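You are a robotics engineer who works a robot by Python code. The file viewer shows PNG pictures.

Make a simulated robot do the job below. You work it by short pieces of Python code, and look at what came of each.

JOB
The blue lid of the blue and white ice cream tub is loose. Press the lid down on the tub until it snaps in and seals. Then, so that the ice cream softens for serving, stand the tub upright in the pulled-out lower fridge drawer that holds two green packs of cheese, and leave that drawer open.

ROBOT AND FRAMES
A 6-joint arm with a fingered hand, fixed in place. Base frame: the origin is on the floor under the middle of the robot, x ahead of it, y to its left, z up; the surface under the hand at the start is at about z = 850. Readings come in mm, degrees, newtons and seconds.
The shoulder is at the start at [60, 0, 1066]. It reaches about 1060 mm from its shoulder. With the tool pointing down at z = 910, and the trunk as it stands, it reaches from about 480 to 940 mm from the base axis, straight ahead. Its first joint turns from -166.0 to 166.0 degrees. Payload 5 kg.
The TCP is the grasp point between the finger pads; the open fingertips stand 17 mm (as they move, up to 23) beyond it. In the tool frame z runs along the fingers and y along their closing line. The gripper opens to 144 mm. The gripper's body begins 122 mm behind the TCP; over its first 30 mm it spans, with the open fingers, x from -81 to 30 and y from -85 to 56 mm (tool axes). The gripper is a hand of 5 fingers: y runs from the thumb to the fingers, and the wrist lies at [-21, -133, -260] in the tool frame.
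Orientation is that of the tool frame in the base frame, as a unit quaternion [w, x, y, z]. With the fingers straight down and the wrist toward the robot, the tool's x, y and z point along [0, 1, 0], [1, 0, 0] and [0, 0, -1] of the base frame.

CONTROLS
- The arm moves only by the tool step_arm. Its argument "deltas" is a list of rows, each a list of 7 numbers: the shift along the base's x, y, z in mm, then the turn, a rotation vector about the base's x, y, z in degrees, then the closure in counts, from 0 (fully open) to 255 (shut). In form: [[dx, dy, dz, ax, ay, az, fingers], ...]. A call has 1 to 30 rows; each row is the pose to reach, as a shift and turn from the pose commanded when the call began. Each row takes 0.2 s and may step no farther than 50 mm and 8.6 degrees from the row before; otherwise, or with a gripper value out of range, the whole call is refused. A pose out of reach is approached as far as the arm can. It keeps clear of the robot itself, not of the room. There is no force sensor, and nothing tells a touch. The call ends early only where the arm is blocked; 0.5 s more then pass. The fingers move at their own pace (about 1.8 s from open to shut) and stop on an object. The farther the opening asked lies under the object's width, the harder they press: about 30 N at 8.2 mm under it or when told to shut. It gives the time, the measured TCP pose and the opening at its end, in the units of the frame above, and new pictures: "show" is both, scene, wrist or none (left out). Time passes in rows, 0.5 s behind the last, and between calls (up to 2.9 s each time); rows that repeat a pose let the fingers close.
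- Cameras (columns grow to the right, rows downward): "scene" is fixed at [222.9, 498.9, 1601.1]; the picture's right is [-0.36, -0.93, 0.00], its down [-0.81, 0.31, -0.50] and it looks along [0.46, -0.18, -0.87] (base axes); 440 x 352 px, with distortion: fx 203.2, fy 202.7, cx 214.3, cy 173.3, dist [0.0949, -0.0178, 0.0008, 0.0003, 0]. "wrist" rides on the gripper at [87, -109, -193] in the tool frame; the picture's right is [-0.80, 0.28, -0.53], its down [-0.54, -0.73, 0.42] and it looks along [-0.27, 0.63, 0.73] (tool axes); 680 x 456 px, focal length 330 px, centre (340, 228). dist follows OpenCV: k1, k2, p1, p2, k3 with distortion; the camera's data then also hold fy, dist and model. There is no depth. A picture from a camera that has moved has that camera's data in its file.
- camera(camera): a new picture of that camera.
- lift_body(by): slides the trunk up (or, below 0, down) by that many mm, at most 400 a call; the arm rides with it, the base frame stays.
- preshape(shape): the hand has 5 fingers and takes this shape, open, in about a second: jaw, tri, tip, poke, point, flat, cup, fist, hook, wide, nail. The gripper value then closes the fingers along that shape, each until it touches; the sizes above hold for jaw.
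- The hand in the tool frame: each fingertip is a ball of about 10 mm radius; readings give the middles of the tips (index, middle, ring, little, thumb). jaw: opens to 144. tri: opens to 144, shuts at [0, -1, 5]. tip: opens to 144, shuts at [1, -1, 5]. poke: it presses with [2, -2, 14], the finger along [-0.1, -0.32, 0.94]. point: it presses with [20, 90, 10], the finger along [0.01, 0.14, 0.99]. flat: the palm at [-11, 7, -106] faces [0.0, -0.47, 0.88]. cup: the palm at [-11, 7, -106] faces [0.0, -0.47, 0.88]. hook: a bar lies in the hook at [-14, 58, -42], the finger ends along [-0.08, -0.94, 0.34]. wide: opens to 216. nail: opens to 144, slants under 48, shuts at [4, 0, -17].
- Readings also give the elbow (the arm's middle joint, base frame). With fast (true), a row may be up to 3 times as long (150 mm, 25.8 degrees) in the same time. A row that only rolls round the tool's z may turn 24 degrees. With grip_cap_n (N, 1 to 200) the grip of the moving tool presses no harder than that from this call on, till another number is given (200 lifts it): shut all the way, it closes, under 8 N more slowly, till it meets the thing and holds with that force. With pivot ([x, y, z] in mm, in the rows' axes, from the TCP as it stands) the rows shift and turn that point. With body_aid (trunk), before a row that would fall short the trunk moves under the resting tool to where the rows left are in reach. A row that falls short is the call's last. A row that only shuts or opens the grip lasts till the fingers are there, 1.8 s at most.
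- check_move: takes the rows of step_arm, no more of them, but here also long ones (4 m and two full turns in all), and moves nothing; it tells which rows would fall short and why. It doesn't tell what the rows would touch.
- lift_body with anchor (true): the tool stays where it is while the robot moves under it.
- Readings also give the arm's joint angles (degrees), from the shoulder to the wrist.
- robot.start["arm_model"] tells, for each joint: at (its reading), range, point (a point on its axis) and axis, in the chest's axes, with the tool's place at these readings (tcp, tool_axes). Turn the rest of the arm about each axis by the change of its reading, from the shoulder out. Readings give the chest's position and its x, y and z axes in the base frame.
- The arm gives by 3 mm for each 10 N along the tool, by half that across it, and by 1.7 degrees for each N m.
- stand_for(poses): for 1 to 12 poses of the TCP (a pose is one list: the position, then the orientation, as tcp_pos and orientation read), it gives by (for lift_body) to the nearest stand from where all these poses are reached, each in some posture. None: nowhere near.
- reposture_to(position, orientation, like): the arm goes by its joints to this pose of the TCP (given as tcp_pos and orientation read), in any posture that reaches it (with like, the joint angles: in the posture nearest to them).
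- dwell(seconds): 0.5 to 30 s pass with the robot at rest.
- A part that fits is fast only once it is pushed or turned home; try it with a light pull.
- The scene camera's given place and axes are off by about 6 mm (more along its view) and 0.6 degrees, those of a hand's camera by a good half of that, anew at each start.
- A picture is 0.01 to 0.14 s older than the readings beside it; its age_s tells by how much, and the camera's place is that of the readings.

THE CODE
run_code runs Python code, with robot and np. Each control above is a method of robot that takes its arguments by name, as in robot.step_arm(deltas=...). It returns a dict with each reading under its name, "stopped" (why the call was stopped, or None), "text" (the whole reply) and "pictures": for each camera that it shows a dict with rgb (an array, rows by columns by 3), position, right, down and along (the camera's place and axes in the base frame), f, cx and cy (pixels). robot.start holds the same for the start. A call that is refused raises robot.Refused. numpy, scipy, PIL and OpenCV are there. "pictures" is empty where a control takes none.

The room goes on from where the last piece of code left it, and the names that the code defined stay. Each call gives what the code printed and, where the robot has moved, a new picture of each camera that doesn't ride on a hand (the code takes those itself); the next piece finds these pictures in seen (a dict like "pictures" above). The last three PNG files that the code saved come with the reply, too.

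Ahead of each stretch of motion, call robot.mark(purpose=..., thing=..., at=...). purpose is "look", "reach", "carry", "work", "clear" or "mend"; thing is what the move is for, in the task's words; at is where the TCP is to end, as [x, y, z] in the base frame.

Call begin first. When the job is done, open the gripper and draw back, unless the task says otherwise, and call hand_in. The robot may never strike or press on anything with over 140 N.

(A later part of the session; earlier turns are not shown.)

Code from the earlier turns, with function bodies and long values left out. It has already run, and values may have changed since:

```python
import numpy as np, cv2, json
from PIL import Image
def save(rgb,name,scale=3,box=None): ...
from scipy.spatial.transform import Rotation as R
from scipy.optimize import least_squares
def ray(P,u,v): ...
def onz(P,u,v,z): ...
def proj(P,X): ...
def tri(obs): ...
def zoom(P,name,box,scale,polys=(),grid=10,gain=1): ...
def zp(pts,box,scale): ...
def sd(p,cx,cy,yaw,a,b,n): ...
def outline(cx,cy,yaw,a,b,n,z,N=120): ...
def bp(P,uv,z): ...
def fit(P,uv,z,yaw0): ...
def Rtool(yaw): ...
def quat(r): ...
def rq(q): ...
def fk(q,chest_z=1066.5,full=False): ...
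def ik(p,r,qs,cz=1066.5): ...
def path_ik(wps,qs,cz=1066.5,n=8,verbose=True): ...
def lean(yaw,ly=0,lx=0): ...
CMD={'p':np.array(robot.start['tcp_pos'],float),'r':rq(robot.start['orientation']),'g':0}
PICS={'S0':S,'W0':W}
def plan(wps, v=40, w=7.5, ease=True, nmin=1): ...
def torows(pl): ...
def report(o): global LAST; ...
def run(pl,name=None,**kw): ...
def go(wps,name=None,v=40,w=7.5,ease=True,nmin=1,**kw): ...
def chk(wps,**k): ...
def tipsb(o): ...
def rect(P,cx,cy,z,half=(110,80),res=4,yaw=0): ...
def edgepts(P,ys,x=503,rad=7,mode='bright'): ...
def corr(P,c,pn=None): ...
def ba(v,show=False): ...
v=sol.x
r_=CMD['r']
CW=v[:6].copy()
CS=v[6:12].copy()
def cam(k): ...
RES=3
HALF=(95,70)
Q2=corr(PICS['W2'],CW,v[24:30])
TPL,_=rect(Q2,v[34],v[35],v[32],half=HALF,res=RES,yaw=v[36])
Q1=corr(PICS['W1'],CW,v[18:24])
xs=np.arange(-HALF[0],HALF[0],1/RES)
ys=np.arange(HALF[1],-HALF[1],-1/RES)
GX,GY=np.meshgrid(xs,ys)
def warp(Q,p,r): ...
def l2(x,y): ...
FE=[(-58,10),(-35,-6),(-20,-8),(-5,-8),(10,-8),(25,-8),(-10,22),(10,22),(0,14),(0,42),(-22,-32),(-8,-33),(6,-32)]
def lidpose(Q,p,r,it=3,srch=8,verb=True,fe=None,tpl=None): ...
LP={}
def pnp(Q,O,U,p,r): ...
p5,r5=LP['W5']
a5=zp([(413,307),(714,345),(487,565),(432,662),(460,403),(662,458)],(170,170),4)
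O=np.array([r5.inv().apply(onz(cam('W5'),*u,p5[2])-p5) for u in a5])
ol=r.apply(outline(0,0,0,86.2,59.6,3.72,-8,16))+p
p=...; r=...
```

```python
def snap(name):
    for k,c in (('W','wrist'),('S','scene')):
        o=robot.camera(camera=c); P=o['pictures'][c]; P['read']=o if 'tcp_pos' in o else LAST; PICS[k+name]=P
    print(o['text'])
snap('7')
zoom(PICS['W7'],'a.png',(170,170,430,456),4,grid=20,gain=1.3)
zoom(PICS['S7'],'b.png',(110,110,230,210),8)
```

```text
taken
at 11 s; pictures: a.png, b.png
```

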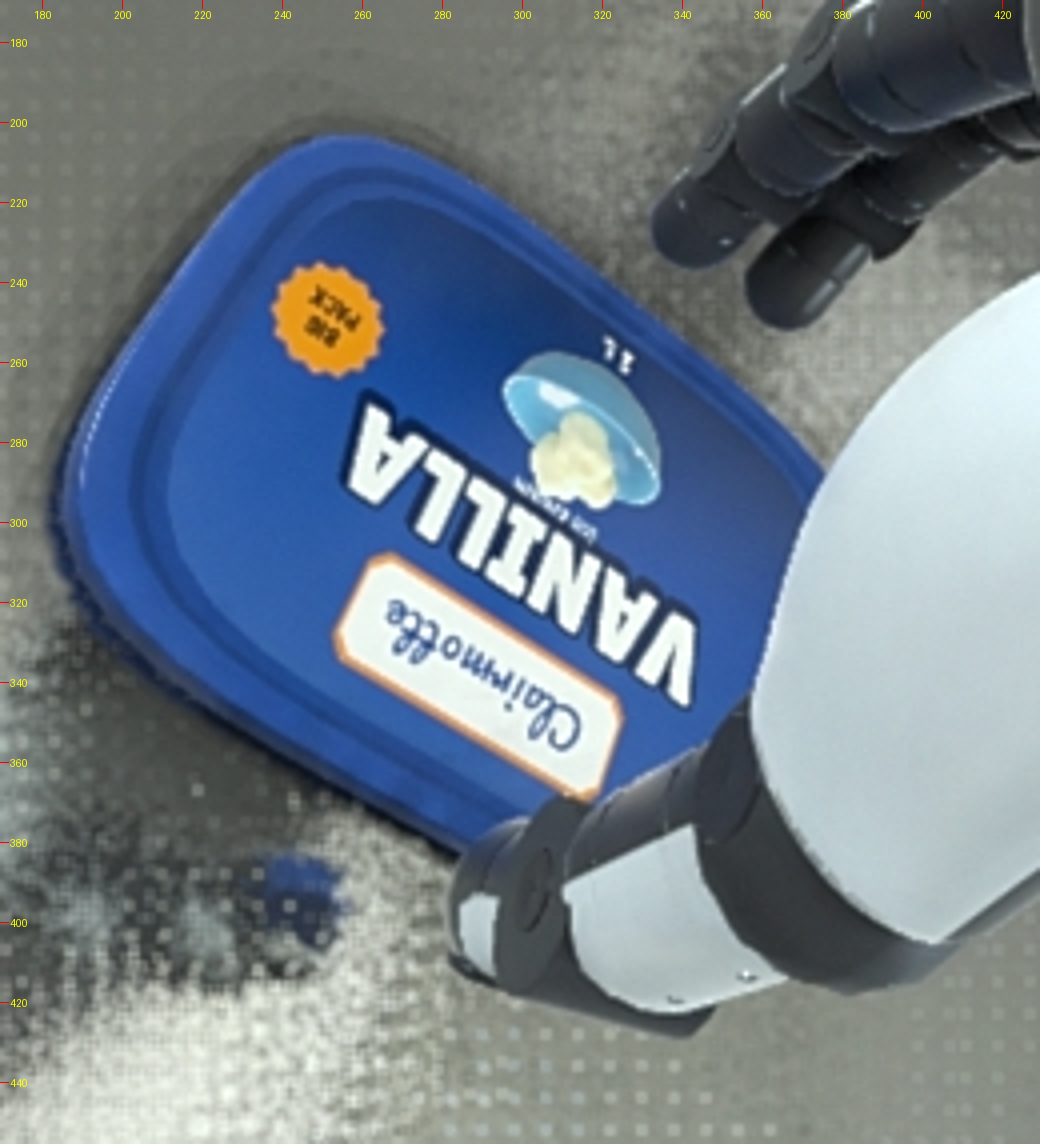

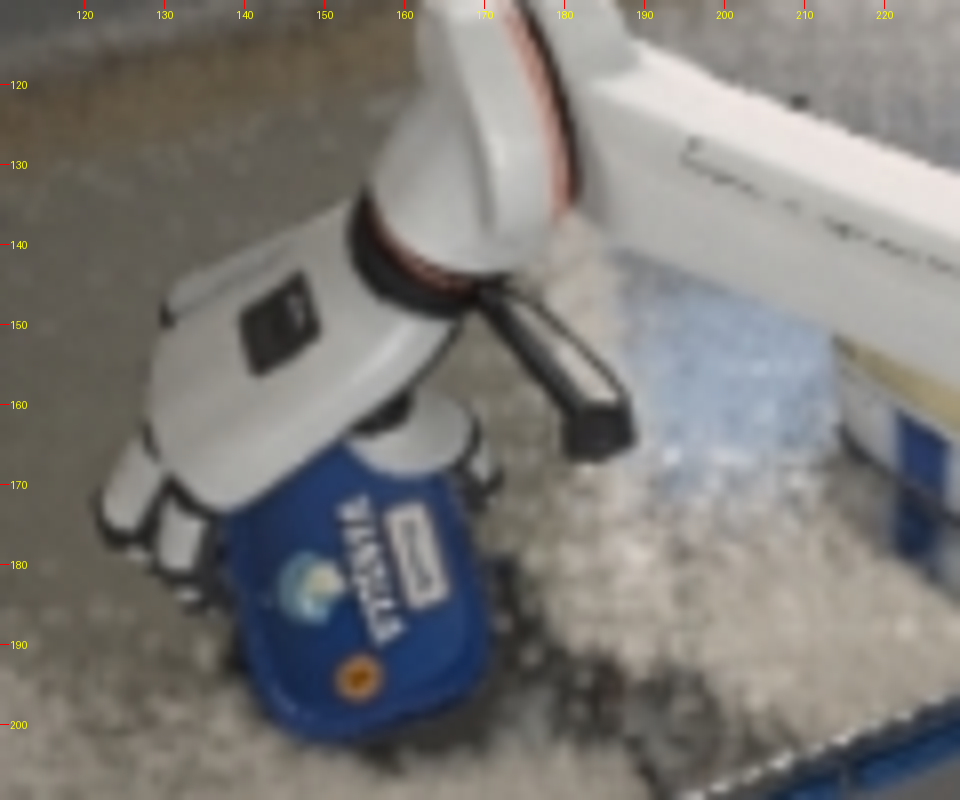

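```python
LP['W7']=lidpose(cam('W7'),np.array([675,596,857.]),R.identity(),srch=10)
p,r=LP['W7']
for ly in (-3,-4,-5):
    print(ly); path_ik([([p[0]-2,p[1]-3,866],lean(89,ly,-.3)),([p[0]-12,p[1]-28,864],lean(89,-.7,-.3)),([p[0]-17,p[1]-38,900],lean(89,-.7,-.3))],LAST['joint angles'],1060.7)
print(fk(LAST['joint angles'],1060.7)[0],LAST['tcp_pos'])
```

```text
lid [677.  594.5 856.9] rpy [-0.1 -0.2 -0.9] n 13 rms 0.03
-3
[675.  591.5 866. ] q [-36.5  78.8   0.   11.8   8.2  77.3 -82.1] err 2.8 dq 7 elbow [ 347.1  210.4 1090.6] wrist [ 677.2  454.5 1125.7]
[665.  566.5 864. ] q [-34.9  68.6   0.   30.9  14.   71.4 -85.8] err 1.4 dq 8 elbow [ 343.7  196.2 1152.9] wrist [ 680.9  431.5 1123.8]
[660.  556.5 900. ] q [-34.5  63.3   0.   35.6  13.7  72.3 -86.1] err 0.0 dq 1 elbow [ 336.8  188.5 1184.4] wrist [ 675.9  421.5 1159.8]
-4
[675.  591.5 866. ] q [-36.7  78.8   0.   11.8   7.8  76.8 -82. ] err 0.2 dq 6 elbow [ 346.3  211.4 1090.9] wrist [ 675.6  456.6 1126.4]
[665.  566.5 864. ] q [-34.9  68.6   0.   30.9  14.   71.4 -85.8] err 0.0 dq 6 elbow [ 343.7  196.2 1152.9] wrist [ 680.9  431.5 1123.8]
[660.  556.5 900. ] q [-34.5  63.3   0.   35.6  13.7  72.3 -86.1] err 0.0 dq 1 elbow [ 336.8  188.5 1184.4] wrist [ 675.9  421.5 1159.8]
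-5
[675.  591.5 866. ] q [-36.9  73.    0.   22.5  10.7  70.5 -82.9] err 0.0 dq 1 elbow [ 341.6  209.5 1126.4] wrist [ 671.3  456.8 1126.5]
[665.  566.5 864. ] q [-34.9  68.6   0.   30.9  14.   71.4 -85.8] err 0.0 dq 1 elbow [ 343.7  196.2 1152.9] wrist [ 680.9  431.5 1123.8]
[660.  556.5 900. ] q [-34.5  63.3   0.   35.6  13.7  72.3 -86.1] err 0.0 dq 1 elbow [ 336.8  188.5 1184.4] wrist [ 675.9  421.5 1159.8]
[677.  585.3 899.6] [677.4, 586.2, 896.5]
at 11 s; pictures: none, as the robot has not moved
```

```python
robot.mark(purpose='mend',thing='blue lid',at=[677,556,864])
pl=[([679,590,890],lean(89.4,-6,-.5),16),([679,594,880],lean(89.3,-5.5,-.5),16),([679,594,872],lean(89.3,-5.5,-.5),16),([679,592,867.5],lean(89.3,-5.2,-.5),16),
    ([679,583,867],lean(89.3,-4.2,-.5),16),([679,571,866.5],lean(89.3,-2.9,-.5),18),([679,560,866],lean(89.3,-1.6,-.5),20),([679,555,864.5],lean(89.3,-1.1,-.5),22)]
pl=[(np.array(a,float),b,c) for a,b,c in pl]
print(robot.check_move(deltas=torows(pl))['text'])
run(pl,'8')
zoom(PICS['W8'],'a.png',(170,170,430,456),4,grid=20,gain=1.3)
LP['W8']=lidpose(cam('W8'),np.array([677,561,857.]),R.identity(),srch=10)
```

```text
every row is in reach
fingertips at the last pose, as now bent (base frame): [[666.0, 621.0, 859.0], [691.0, 620.0, 859.0], [712.0, 544.0, 944.0], [727.0, 543.0, 954.0], [676.0, 488.0, 860.0]]
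t 13.5 stopped None tcp [677.0, 556.7, 865.1] err [-2.   1.7  0.6] rot err [ 0.3  0.1 -0.1] w 130.9 q [-33.5, 69.1, 0.0, 29.8, 14.4, 72.5, -87.8] chest [2.0, 1.0, 1060.7]
 tips tool [[12.4, 75.7, 5.9], [-13.7, 77.8, 4.3], [-35.4, -10.6, -79.1], [-51.2, -11.8, -88.1], [0.0, -77.3, 4.0]]
 tips base [[665.8, 632.6, 860.0], [691.9, 634.4, 862.1], [710.8, 544.5, 944.7], [726.4, 543.0, 953.9], [676.0, 479.5, 860.0]]
lid [678.  564.4 857.6] rpy [-0.2 -0.2  1.2] n 12 rms 0.03
at 14 s; pictures: scene, a.png
```

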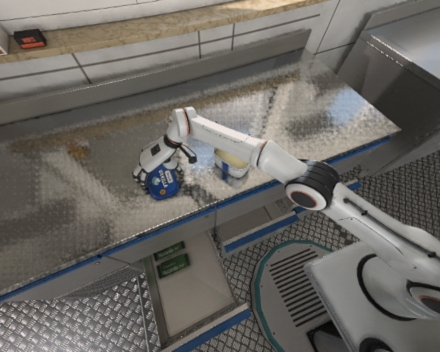

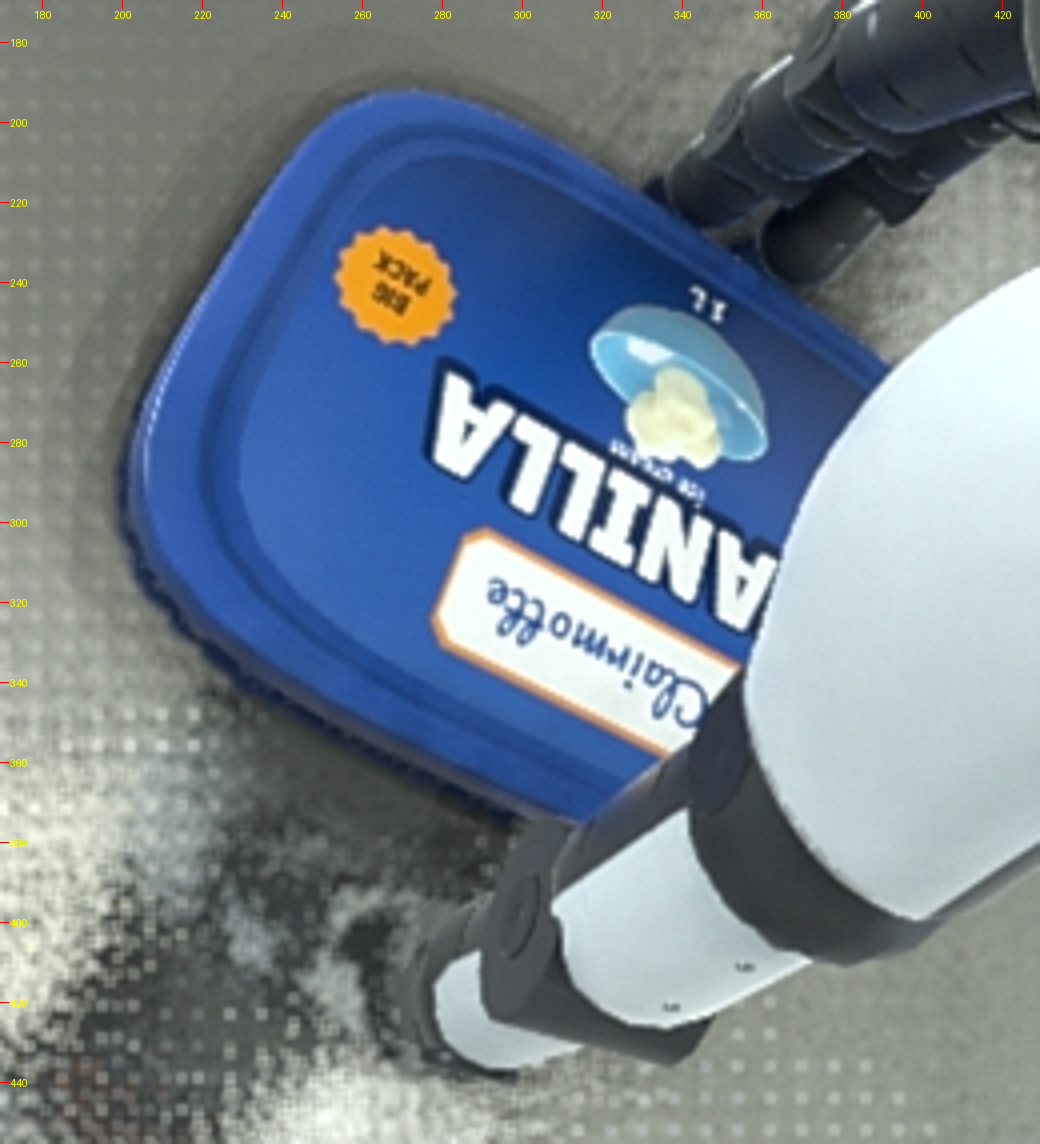

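```python
r_=lean(89.6,-0.8,-.3)
run([(np.array([679.5,556,863.]),r_,38),(np.array([679.5,557,862.3]),r_,60),(np.array([679.5,557,862.3]),r_,60)],'9',grip_cap_n=12)
zoom(PICS['W9'],'a.png',(170,170,430,456),4,grid=20,gain=1.3)
LP['W9']=p,r=lidpose(cam('W9'),np.array([677,559,857.]),R.identity(),srch=8)
print('tips in lid frame',r.inv().apply(tipsb(LAST)-p).round(1).tolist())
```

```text
t 14.6 stopped None tcp [678.0, 558.8, 866.1] err [-1.5  1.8  3.8] rot err [-0.1 -0.2  0.2] w 123.4 q [-33.7, 71.7, 0.0, 24.7, 12.3, 75.5, -87.3] chest [1.7, 0.7, 1060.7]
 tips tool [[12.0, 68.6, 7.1], [-12.6, 69.7, 5.3], [-35.4, -9.1, -87.1], [-51.4, -9.3, -96.6], [-1.1, -68.0, 5.4]]
 tips base [[666.4, 627.5, 859.1], [691.0, 628.5, 861.3], [711.8, 549.2, 953.8], [727.6, 548.9, 963.6], [678.9, 490.8, 860.4]]
lid [677.8 560.7 858.2] rpy [-0.7 -0.1  2. ] n 13 rms 0.04
tips in lid frame [[-9.0, 67.1, 1.7], [15.6, 67.2, 3.9], [33.7, -13.9, 95.4], [49.5, -14.9, 105.1], [-1.3, -69.9, 1.4]]
at 15 s; pictures: scene, a.png
```

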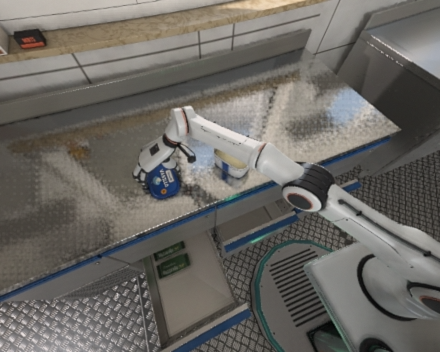

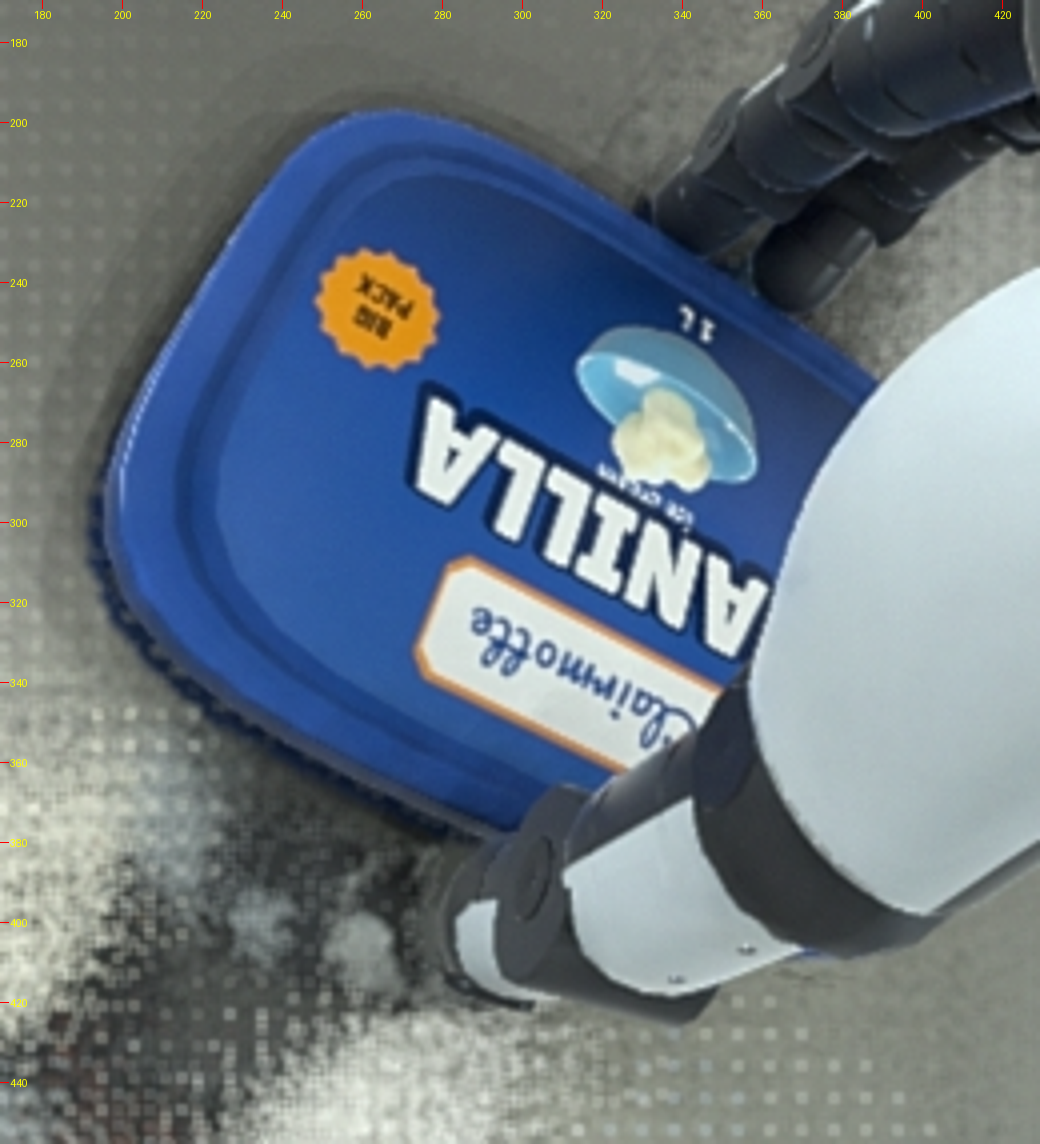

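```python
robot.mark(purpose='carry',thing='blue lid',at=[645,255,945])
run([(np.array(p,float),r_,60) for p in ([679.5,557,866],[679.5,557,870],[679,556,877],[677,553,886])],'10')
def inhand(k,p0=None,r0=None):
    o=PICS[k]['read']; rt=rq(o['orientation']); t=np.array(o['tcp_pos'])
    if p0 is None: p0,r0=rt.apply(IH[0])+t,rt*IH[1]
    p,r=lidpose(cam(k),p0,r0); LP[k]=(p,r)
    print('tips in lid frame',r.inv().apply(tipsb(o)-p).round(1).tolist())
    h=(rt.inv().apply(p-t),rt.inv()*r); print('lid in tool',h[0],(R.from_euler('y',180,degrees=True).inv()*h[1]).as_euler('xyz',degrees=True)); return h
IH=inhand('W9',*LP['W9']); IH=inhand('W10')
zoom(PICS['W10'],'a.png',(170,170,430,456),4,grid=20,gain=1.3)
```

```text
t 15.9 stopped None tcp [674.5, 553.4, 887.3] err [-2.5  0.4  1.3] rot err [-0.1 -0.   0.1] w 101.1 q [-33.4, 68.0, 0.0, 28.6, 12.4, 75.7, -87.6] chest [2.1, 1.0, 1060.7]
 tips tool [[10.6, 60.0, 6.8], [-13.1, 61.2, 4.8], [-36.2, -5.6, -93.6], [-52.7, -7.1, -99.8], [0.1, -51.8, 5.0]]
 tips base [[664.4, 613.5, 880.6], [688.0, 614.5, 882.9], [709.4, 547.2, 981.4], [725.8, 545.6, 987.8], [674.2, 501.6, 882.1]]
lid [677.8 560.7 858.2] rpy [-0.7 -0.1  2. ] n 13 rms 0.04
tips in lid frame [[-9.0, 67.1, 1.7], [15.6, 67.2, 3.9], [33.7, -13.9, 95.4], [49.5, -14.9, 105.1], [-1.3, -69.9, 1.4]]
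lid in tool [0.4 1.9 7.9] [-0.9  1.   2.3]
lid [676.3 569.1 857.1] rpy [-0.3 -0.2  2.8] n 13 rms 0.04
tips in lid frame [[-9.7, 44.8, 23.8], [14.0, 44.7, 26.1], [32.3, -24.1, 124.1], [48.6, -26.6, 130.4], [-5.4, -67.4, 24.7]]
lid in tool [-1.3 15.6 30.3] [-0.5  0.7  3.1]
at 16 s; pictures: scene, a.png
```

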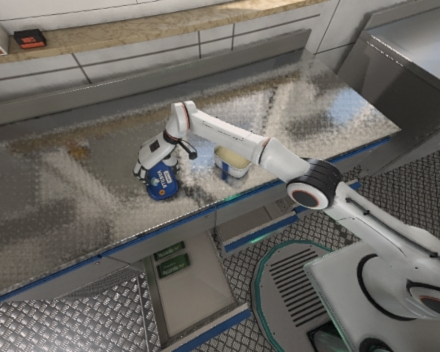

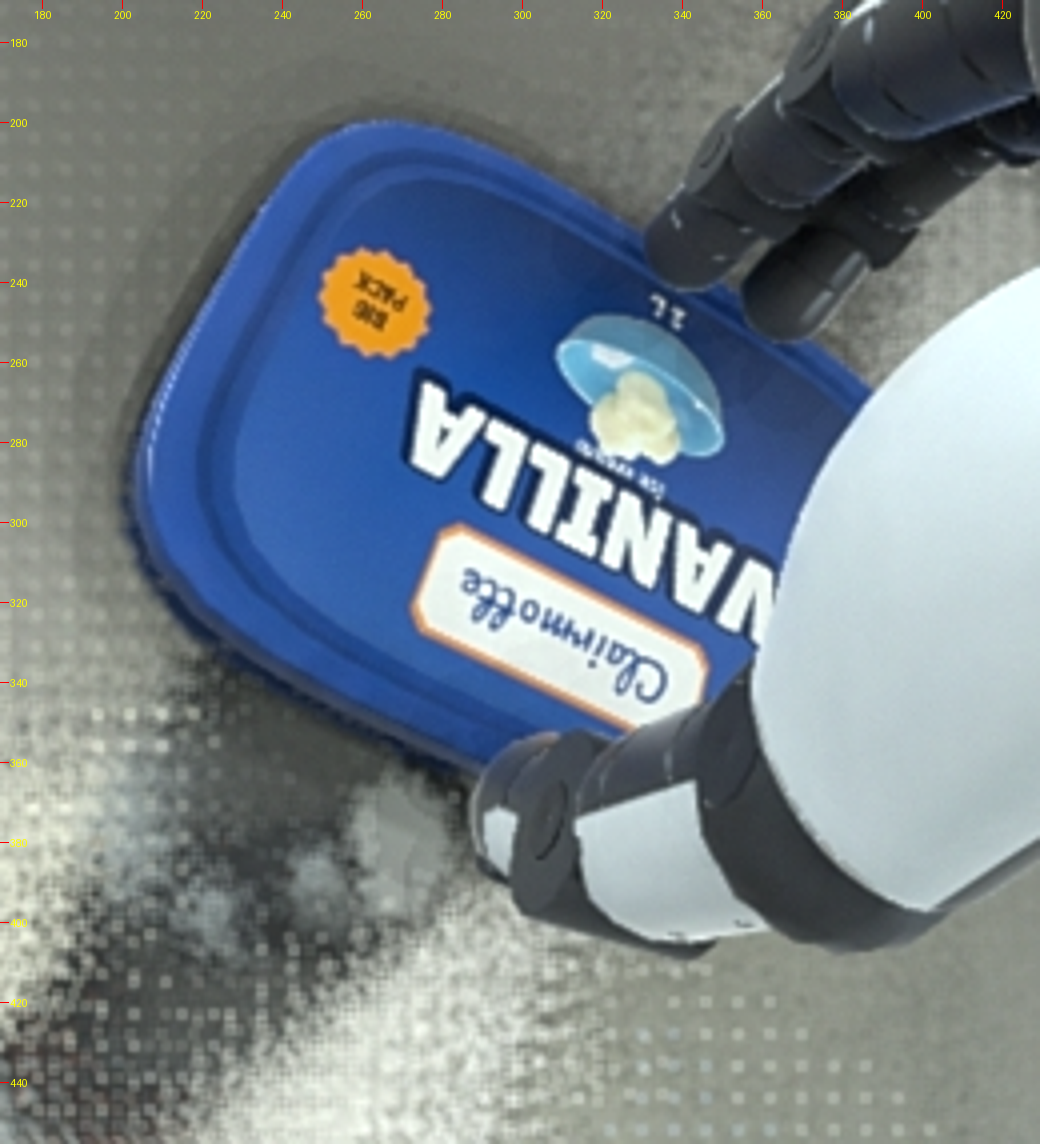

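```python
snap('11')
def toolcam(k):
    Q=dict(cam(k)); o=Q['read']; r=rq(o['orientation']).inv(); Q['position']=r.apply(Q['position']-o['tcp_pos'])
    for a in('right','down','along'): Q[a]=r.apply(Q[a])
    return Q
def side(k,x,yr,zr,res=6):
    Q=toolcam(k); Y,Z=np.meshgrid(np.arange(*yr,1/res),np.arange(*zr,1/res))
    uv=proj(Q,np.stack([np.full(Y.size,x),Y.ravel(),Z.ravel()],1)).astype(np.float32).reshape(*Y.shape,2)
    im=cv2.remap(np.clip(np.asarray(Q['rgb'])*1.6,0,255).astype(np.uint8),uv[...,0],uv[...,1],cv2.INTER_CUBIC)
    for t in np.array(Q['read']['fingertips'])[[0,4]]: cv2.circle(im,(int((t[1]-yr[0])*res),int((t[2]-zr[0])*res)),4,(255,0,0),-1)
    return im
ks=('W2','W5','W9','W11')
Image.fromarray(np.hstack([side(k,12,(20,110),(-110,40),4) for k in ks])).save('a.png')
Image.fromarray(np.hstack([side(k,0,(-110,-20),(-110,40),4) for k in ks])).save('b.png')
zoom(PICS['W11'],'c.png',(180,260,310,380),9,grid=20,gain=1.6)
```

```text
taken
at 16 s; pictures: a.png, b.png, c.png
```

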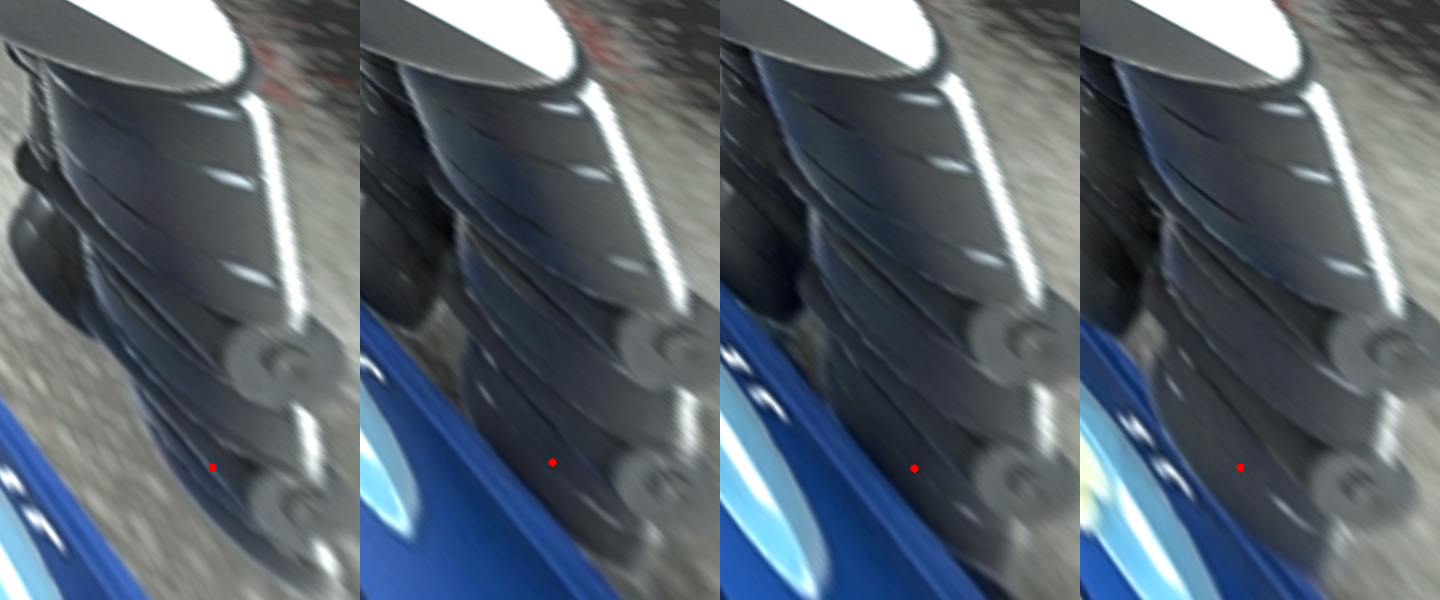

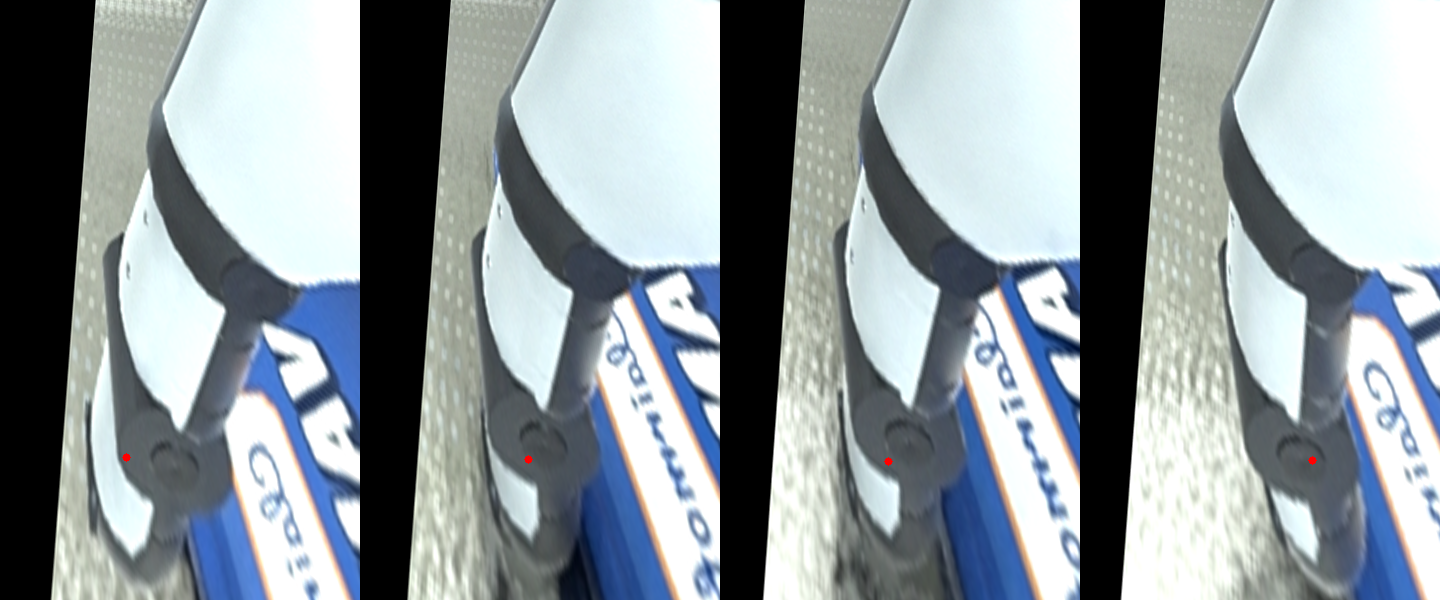

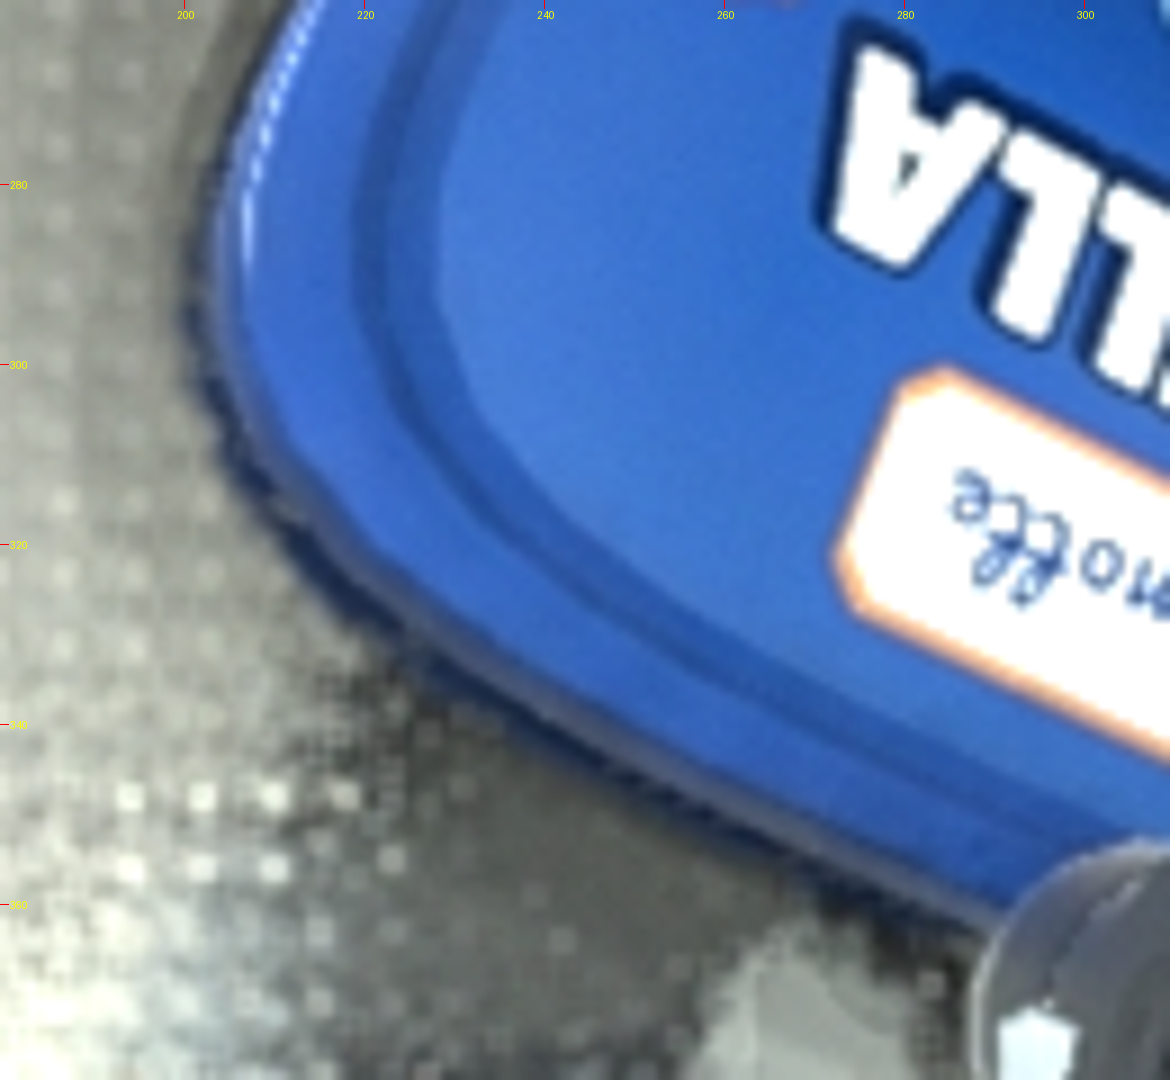

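```python
LP['W11']=lidpose(cam('W11'),*LP['W10'])
robot.mark(purpose='mend',thing='blue lid',at=[676,528,865])
pl=[([678,560,885],lean(90.5,-2,-.4),10),([678.5,565,879],lean(91,-2.5,-.4),10),([678.5,566,872],lean(91,-2.5,-.4),10),([678.5,564,868],lean(91,-2.2,-.4),10),
    ([678.5,554,867],lean(90.5,-1,-.4),14),([678.5,542,866.5],lean(90,.6,-.4),20),([678.5,531,866],lean(90,1.9,-.4),26),([678.5,527,865.3],lean(90,2.3,-.4),30)]
pl=[(np.array(a,float),b,c) for a,b,c in pl]
print(robot.check_move(deltas=torows(pl))['text'])
run(pl,'12',grip_cap_n=5)
zoom(PICS['W12'],'a.png',(170,170,430,456),4,grid=20,gain=1.3)
_=inhand('W12',np.array([677,533,857.]),R.identity())
```

```text
lid [676.2 569.  857. ] rpy [-0.3 -0.2  2.8] n 13 rms 0.04
every row is in reach
fingertips at the last pose, as now bent (base frame): [[664.0, 590.0, 860.0], [689.0, 590.0, 860.0], [715.0, 517.0, 949.0], [733.0, 516.0, 957.0], [676.0, 468.0, 859.0]]
t 18.1 stopped None tcp [677.9, 527.8, 866.6] err [-0.6  0.8  1.3] rot err [ 0.3 -0.   0.1] w 130.1 q [-31.0, 68.9, 0.0, 30.1, 14.4, 77.8, -91.1] chest [2.0, 0.9, 1060.7]
 tips tool [[12.2, 70.2, 7.8], [-13.1, 74.2, 4.9], [-35.2, -9.8, -78.9], [-51.8, -10.6, -87.9], [0.5, -74.3, 4.0]]
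 tips base [[665.3, 598.1, 860.1], [690.7, 602.1, 862.1], [716.2, 517.1, 943.9], [733.2, 516.3, 952.2], [677.4, 453.6, 861.7]]
lid [681.5 529.8 856.4] rpy [-0.2 -0.1  7.2] n 11 rms 0.02
tips in lid frame [[-7.5, 69.7, 4.0], [18.2, 70.5, 5.9], [33.0, -17.3, 87.4], [49.8, -20.3, 95.7], [-13.6, -75.2, 5.0]]
lid in tool [-4.   1.9 10. ] [-1.2 -2.3  7.1]
at 18 s; pictures: scene, a.png
```

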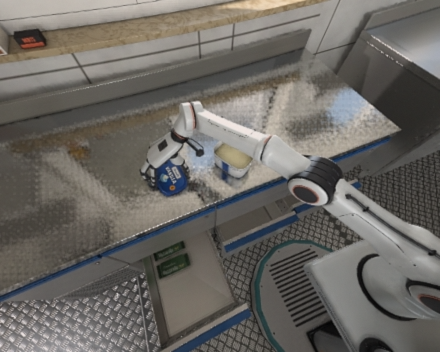

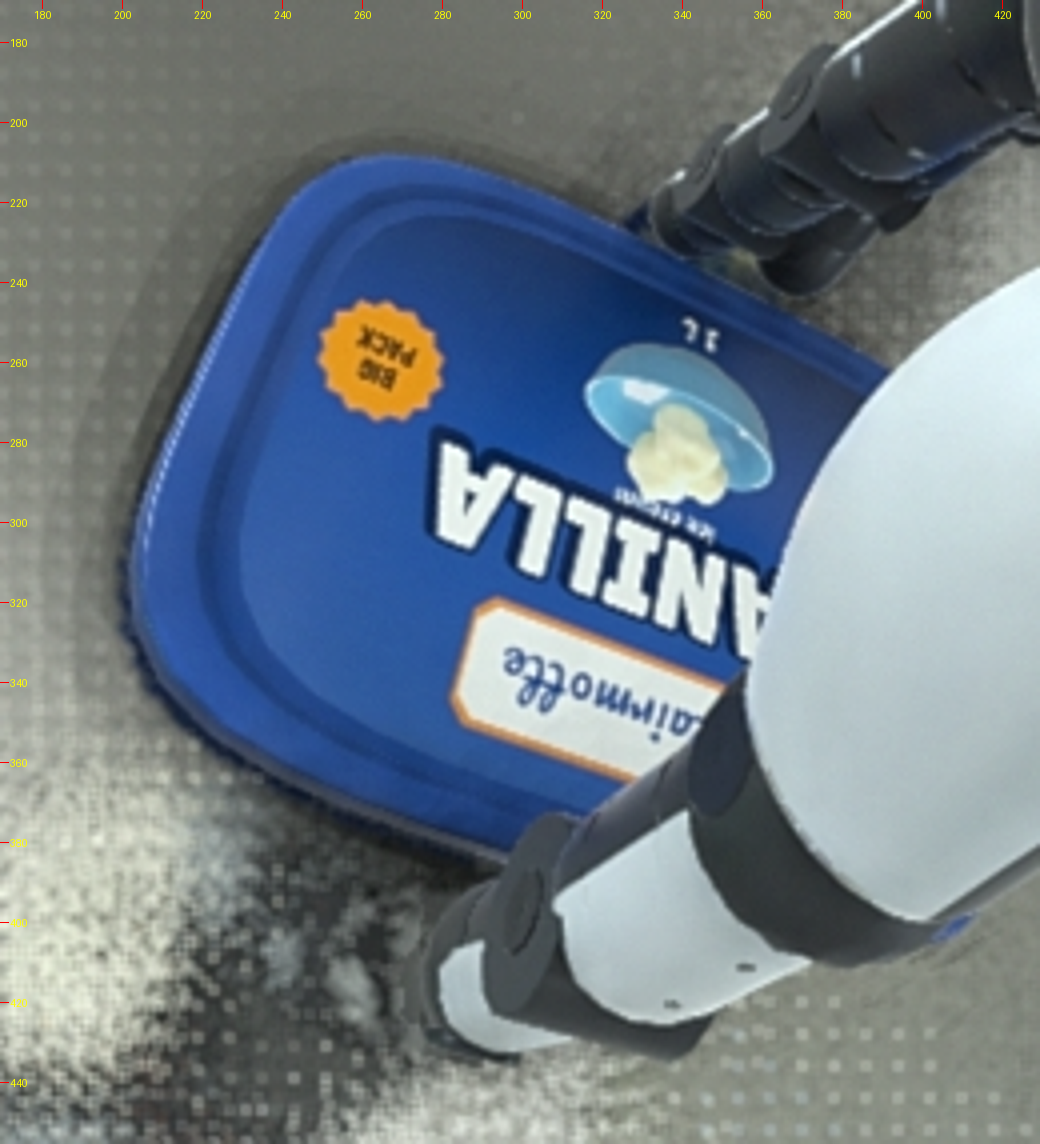

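```python
r_=lean(96.5,2.8,-.6)
run([(np.array([681.5,528.5,864.8]),lean(95,2.8,-.6),34),(np.array([682,529,864.4]),r_,48),(np.array([682,529,864.4]),r_,60),(np.array([682,529,864.4]),r_,60),(np.array([682,529,864.4]),r_,60)],'13',grip_cap_n=5)
zoom(PICS['W13'],'a.png',(170,170,430,456),4,grid=20,gain=1.3)
IH=inhand('W13',*LP['W12'])
```

```text
t 19.4 stopped None tcp [677.0, 526.9, 867.2] err [-5.  -2.1  2.8] rot err [ 0.3 -0.3 -3.1] w 127.1 q [-30.7, 75.4, 0.0, 17.2, 10.5, 87.0, -93.7] chest [1.6, 2.1, 1052.5]
 tips tool [[12.3, 75.6, 7.7], [-13.1, 71.4, 6.2], [-35.9, -7.3, -90.7], [-52.0, -8.6, -97.8], [-0.2, -69.0, 5.0]]
 tips base [[659.9, 601.7, 861.2], [685.5, 599.0, 861.5], [717.3, 520.6, 956.1], [733.7, 520.2, 962.5], [681.1, 458.1, 861.1]]
clock: 19.4
tcp_pos: [677.0, 526.9, 867.2]
orientation: [-0.022, -0.03, 0.999, 0.007]
gripper_width: 127.1
shape: tri
fingertips: [[12.3, 75.6, 7.7], [-13.1, 71.4, 6.2], [-35.9, -7.3, -90.7], [-52.0, -8.6, -97.8], [-0.2, -69.0, 5.0]]
joint angles: [-30.7, 75.4, 0.0, 17.2, 10.5, 87.0, -93.7]
elbow: [361.8, 177.4, 1106.4]
out of reach, approached as far as the arm can: row 2 (row 2: the arm is stretched; short by 4.0 mm and 3.0 degrees)
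joints allow a turn about the tool's z of: [0.0, 0.0]
trunk travel left (down, up): [-464.0, 126.0]
chest position: [1.6, 2.1, 1052.5]
chest axes: [[1.0, 0.0, -0.0014], [0.0, 1.0, -0.0016], [0.0014, 0.0016, 1.0]]
lid [682.  531.3 857.6] rpy [-0.2 -0.1 10. ] n 11 rms 0.03
tips in lid frame [[-9.6, 73.1, 3.9], [15.2, 66.0, 4.2], [33.1, -17.0, 98.4], [49.3, -20.3, 104.7], [-13.5, -72.0, 3.3]]
lid in tool [-5.6  4.   9.4] [-1.4 -2.5  6.6]
at 19 s; pictures: scene, a.png
```

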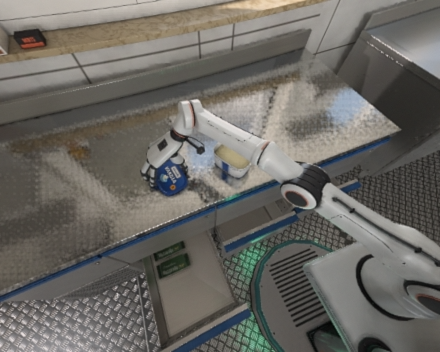

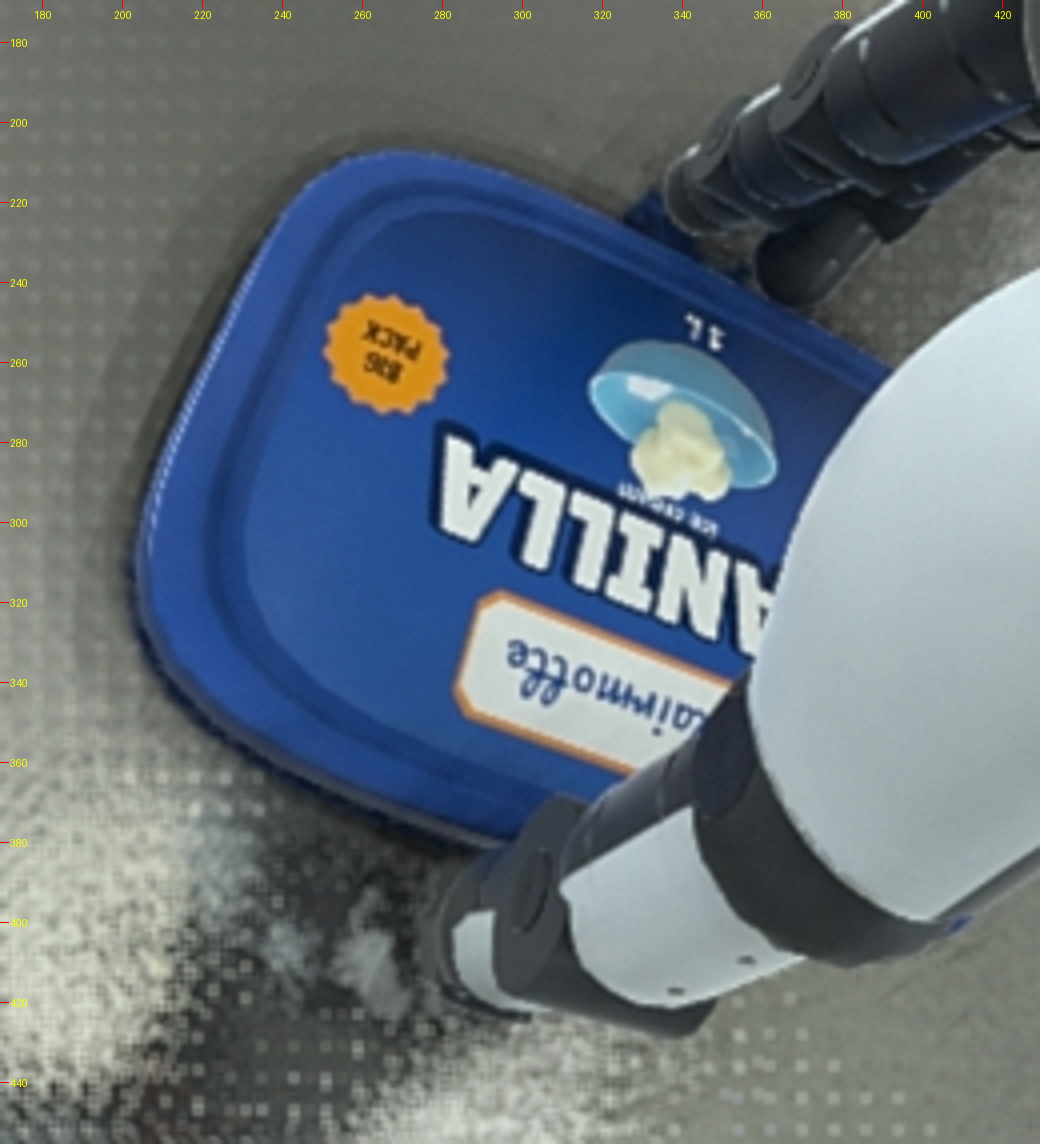

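```python
CMD['p']=np.array(LAST['tcp_pos'])-[-1,.5,1.3]; CMD['r']=R.from_rotvec(np.radians([-.3,0,0]))*rq(LAST['orientation']); CMD['g']=48
print(CMD['p'],(Rtool(90).inv()*CMD['r']).as_euler('zyx',degrees=True))
r_=lean(94,2.2,-.5)
pl=[(np.array([677.5,521,866.2]),lean(93.5,2.2,-.5),48),(np.array([677.5,513,866.2]),r_,52),(np.array([677.5,508,866.]),r_,62),(np.array([677.5,508,866.]),r_,62),(np.array([677.5,508,866.]),r_,62)]
t=robot.check_move(deltas=torows(pl))['text']; print(t)
if t.startswith('every'):
    run(pl,'14',grip_cap_n=5)
    zoom(PICS['W14'],'a.png',(170,170,430,456),4,grid=20,gain=1.3)
    IH=inhand('W14')
```

```text
[678.  526.4 865.9] [-3.4  2.5 -0.4]
every row is in reach
fingertips at the last pose, as now bent (base frame): [[659.0, 582.0, 859.0], [684.0, 580.0, 859.0], [717.0, 502.0, 954.0], [733.0, 503.0, 961.0], [681.0, 440.0, 859.0]]
t 20.6 stopped None tcp [677.2, 510.1, 866.8] err [-0.3  2.1  0.8] rot err [ 0.4  0.2 -0. ] w 126.4 q [-29.6, 68.7, 0.0, 28.4, 12.9, 83.6, -96.6] chest [1.6, 1.7, 1046.2]
 tips tool [[12.1, 74.1, 6.9], [-13.3, 72.4, 6.2], [-35.9, -7.3, -90.7], [-51.5, -7.6, -99.2], [-0.4, -67.8, 5.0]]
 tips base [[659.7, 583.2, 861.6], [685.1, 583.3, 861.2], [717.3, 504.2, 955.8], [733.3, 504.9, 963.6], [682.1, 442.6, 860.7]]
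lid [681.4 513.5 856.9] rpy [-0.3 -0.1 10.1] n 11 rms 0.04
tips in lid frame [[-9.1, 72.4, 5.0], [16.0, 68.0, 4.6], [34.0, -15.9, 98.8], [49.8, -18.1, 106.6], [-11.7, -70.0, 3.5]]
lid in tool [-4.8  3.   9.8] [-1.4 -2.4  6.1]
at 21 s; pictures: scene, a.png
```

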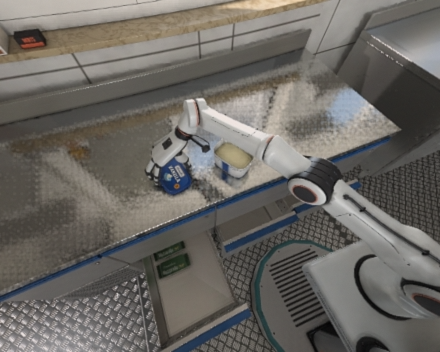

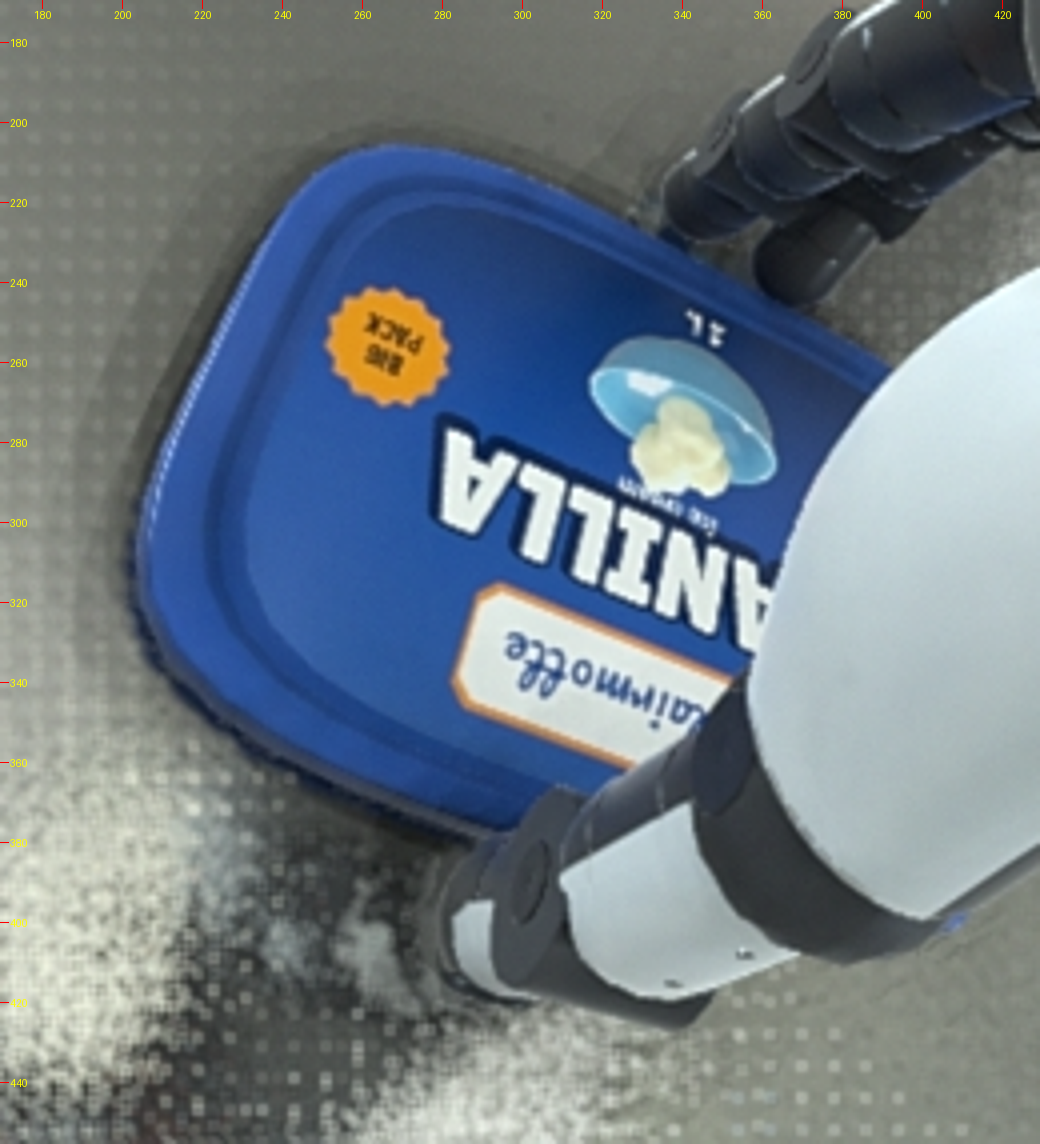

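```python
robot.mark(purpose='mend',thing='blue lid',at=[513,487,866])
wp=[([513,486,866],lean(85.8,2.2,-.5),62)]
chk(wp,v=24)
go(wp,'15',v=24,grip_cap_n=5)
IH=inhand('W15')
save(PICS['W15']['rgb'],'w.png',2)
```

```text
every row is in reach
fingertips at the last pose, as now bent (base frame): [[505.0, 561.0, 859.0], [530.0, 557.0, 859.0], [551.0, 475.0, 954.0], [567.0, 473.0, 961.0], [507.0, 419.0, 859.0]]
t 22.6 stopped None tcp [514.0, 485.3, 866.4] err [ 1.  -0.7  0.4] rot err [ 0.5  0.1 -0.1] w 126.0 q [-36.0, 32.7, 0.0, 91.3, 35.4, 47.9, -94.5] chest [1.2, 1.4, 1046.2]
 tips tool [[12.1, 74.1, 6.9], [-13.7, 70.3, 6.4], [-35.9, -7.3, -90.7], [-51.5, -7.6, -99.2], [-1.8, -68.7, 4.6]]
 tips base [[507.2, 560.2, 861.2], [532.6, 554.5, 860.6], [552.8, 473.6, 955.4], [568.7, 472.0, 963.3], [510.5, 416.8, 860.6]]
lid [521.  487.9 856.3] rpy [-0.2 -0.   1.2] n 11 rms 0.03
tips in lid frame [[-12.3, 72.6, 5.1], [13.1, 66.4, 4.5], [31.6, -15.2, 99.1], [47.4, -17.2, 106.9], [-12.0, -70.9, 4.1]]
lid in tool [-7.2  2.9  9.9] [-1.3 -2.3  5.5]
at 23 s; pictures: scene, w.png
```

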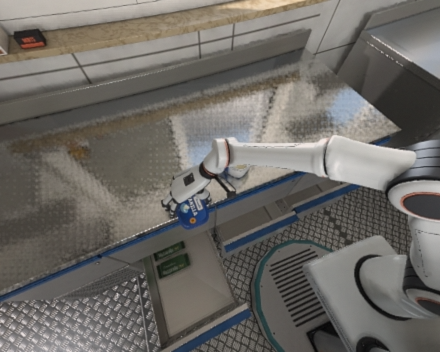

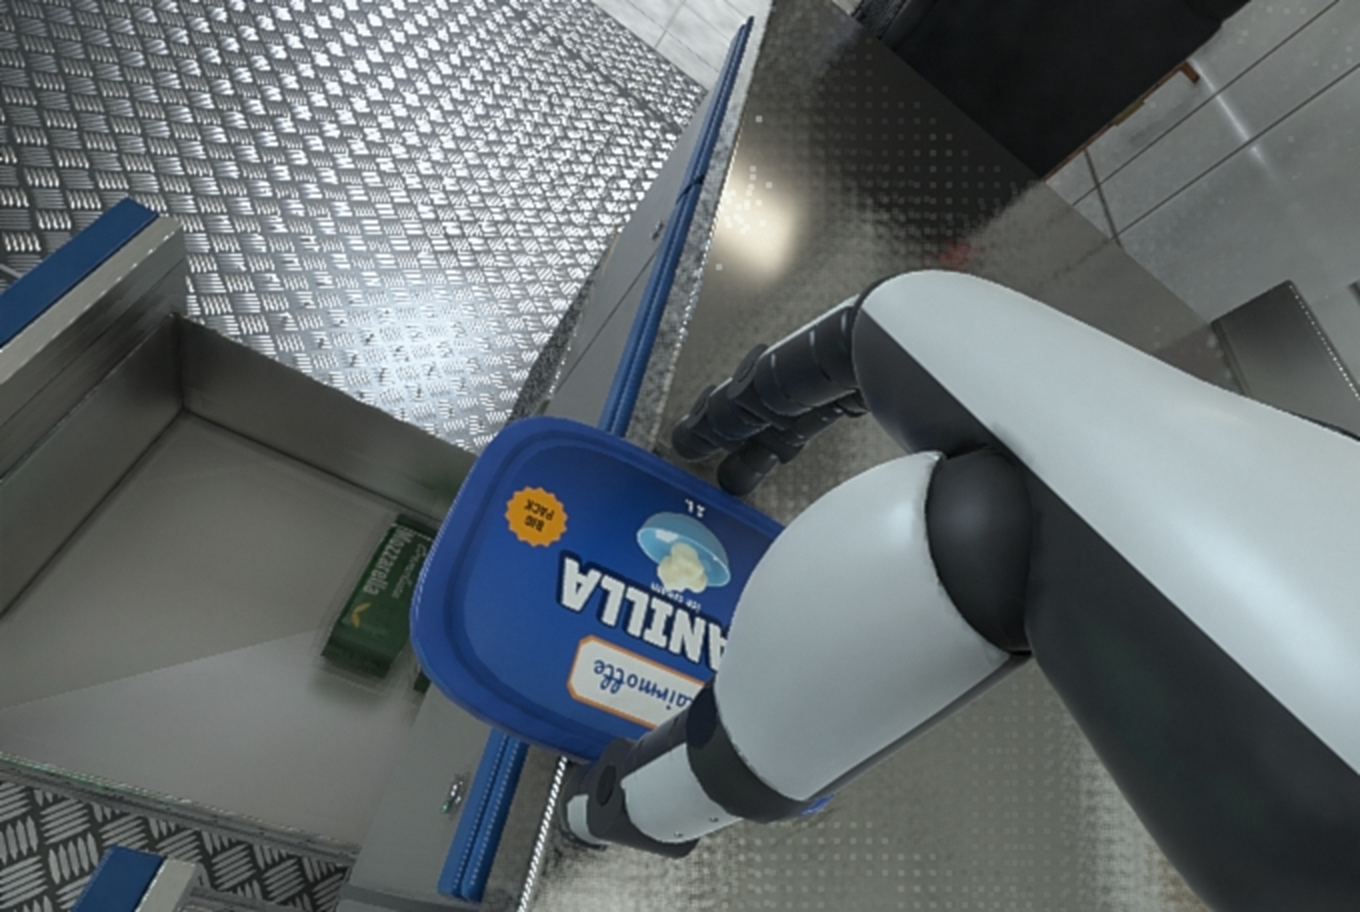

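```python
Q=cam('W15')
im,_=rect(Q,510,500,849.3,half=(90,110),res=4); im=np.clip(im*1.5,0,255).astype(np.uint8)
for x in (480,490,500,510): cv2.line(im,(int((x-420)*4),0),(int((x-420)*4),40),(255,0,0),1); cv2.line(im,(int((x-420)*4),840),(int((x-420)*4),880),(255,0,0),1)
Image.fromarray(im).save('a.png')
_=edgepts(Q,[405,415,580,620,660],x=499)
zoom(PICS['W15'],'b.png',(0,80,280,456),3.5,grid=20,gain=1.6)
```

```text
405 500.8; 415 500.6; 580 494.8; 620 493.6; 660 493.0;
at 23 s; pictures: a.png, b.png
```

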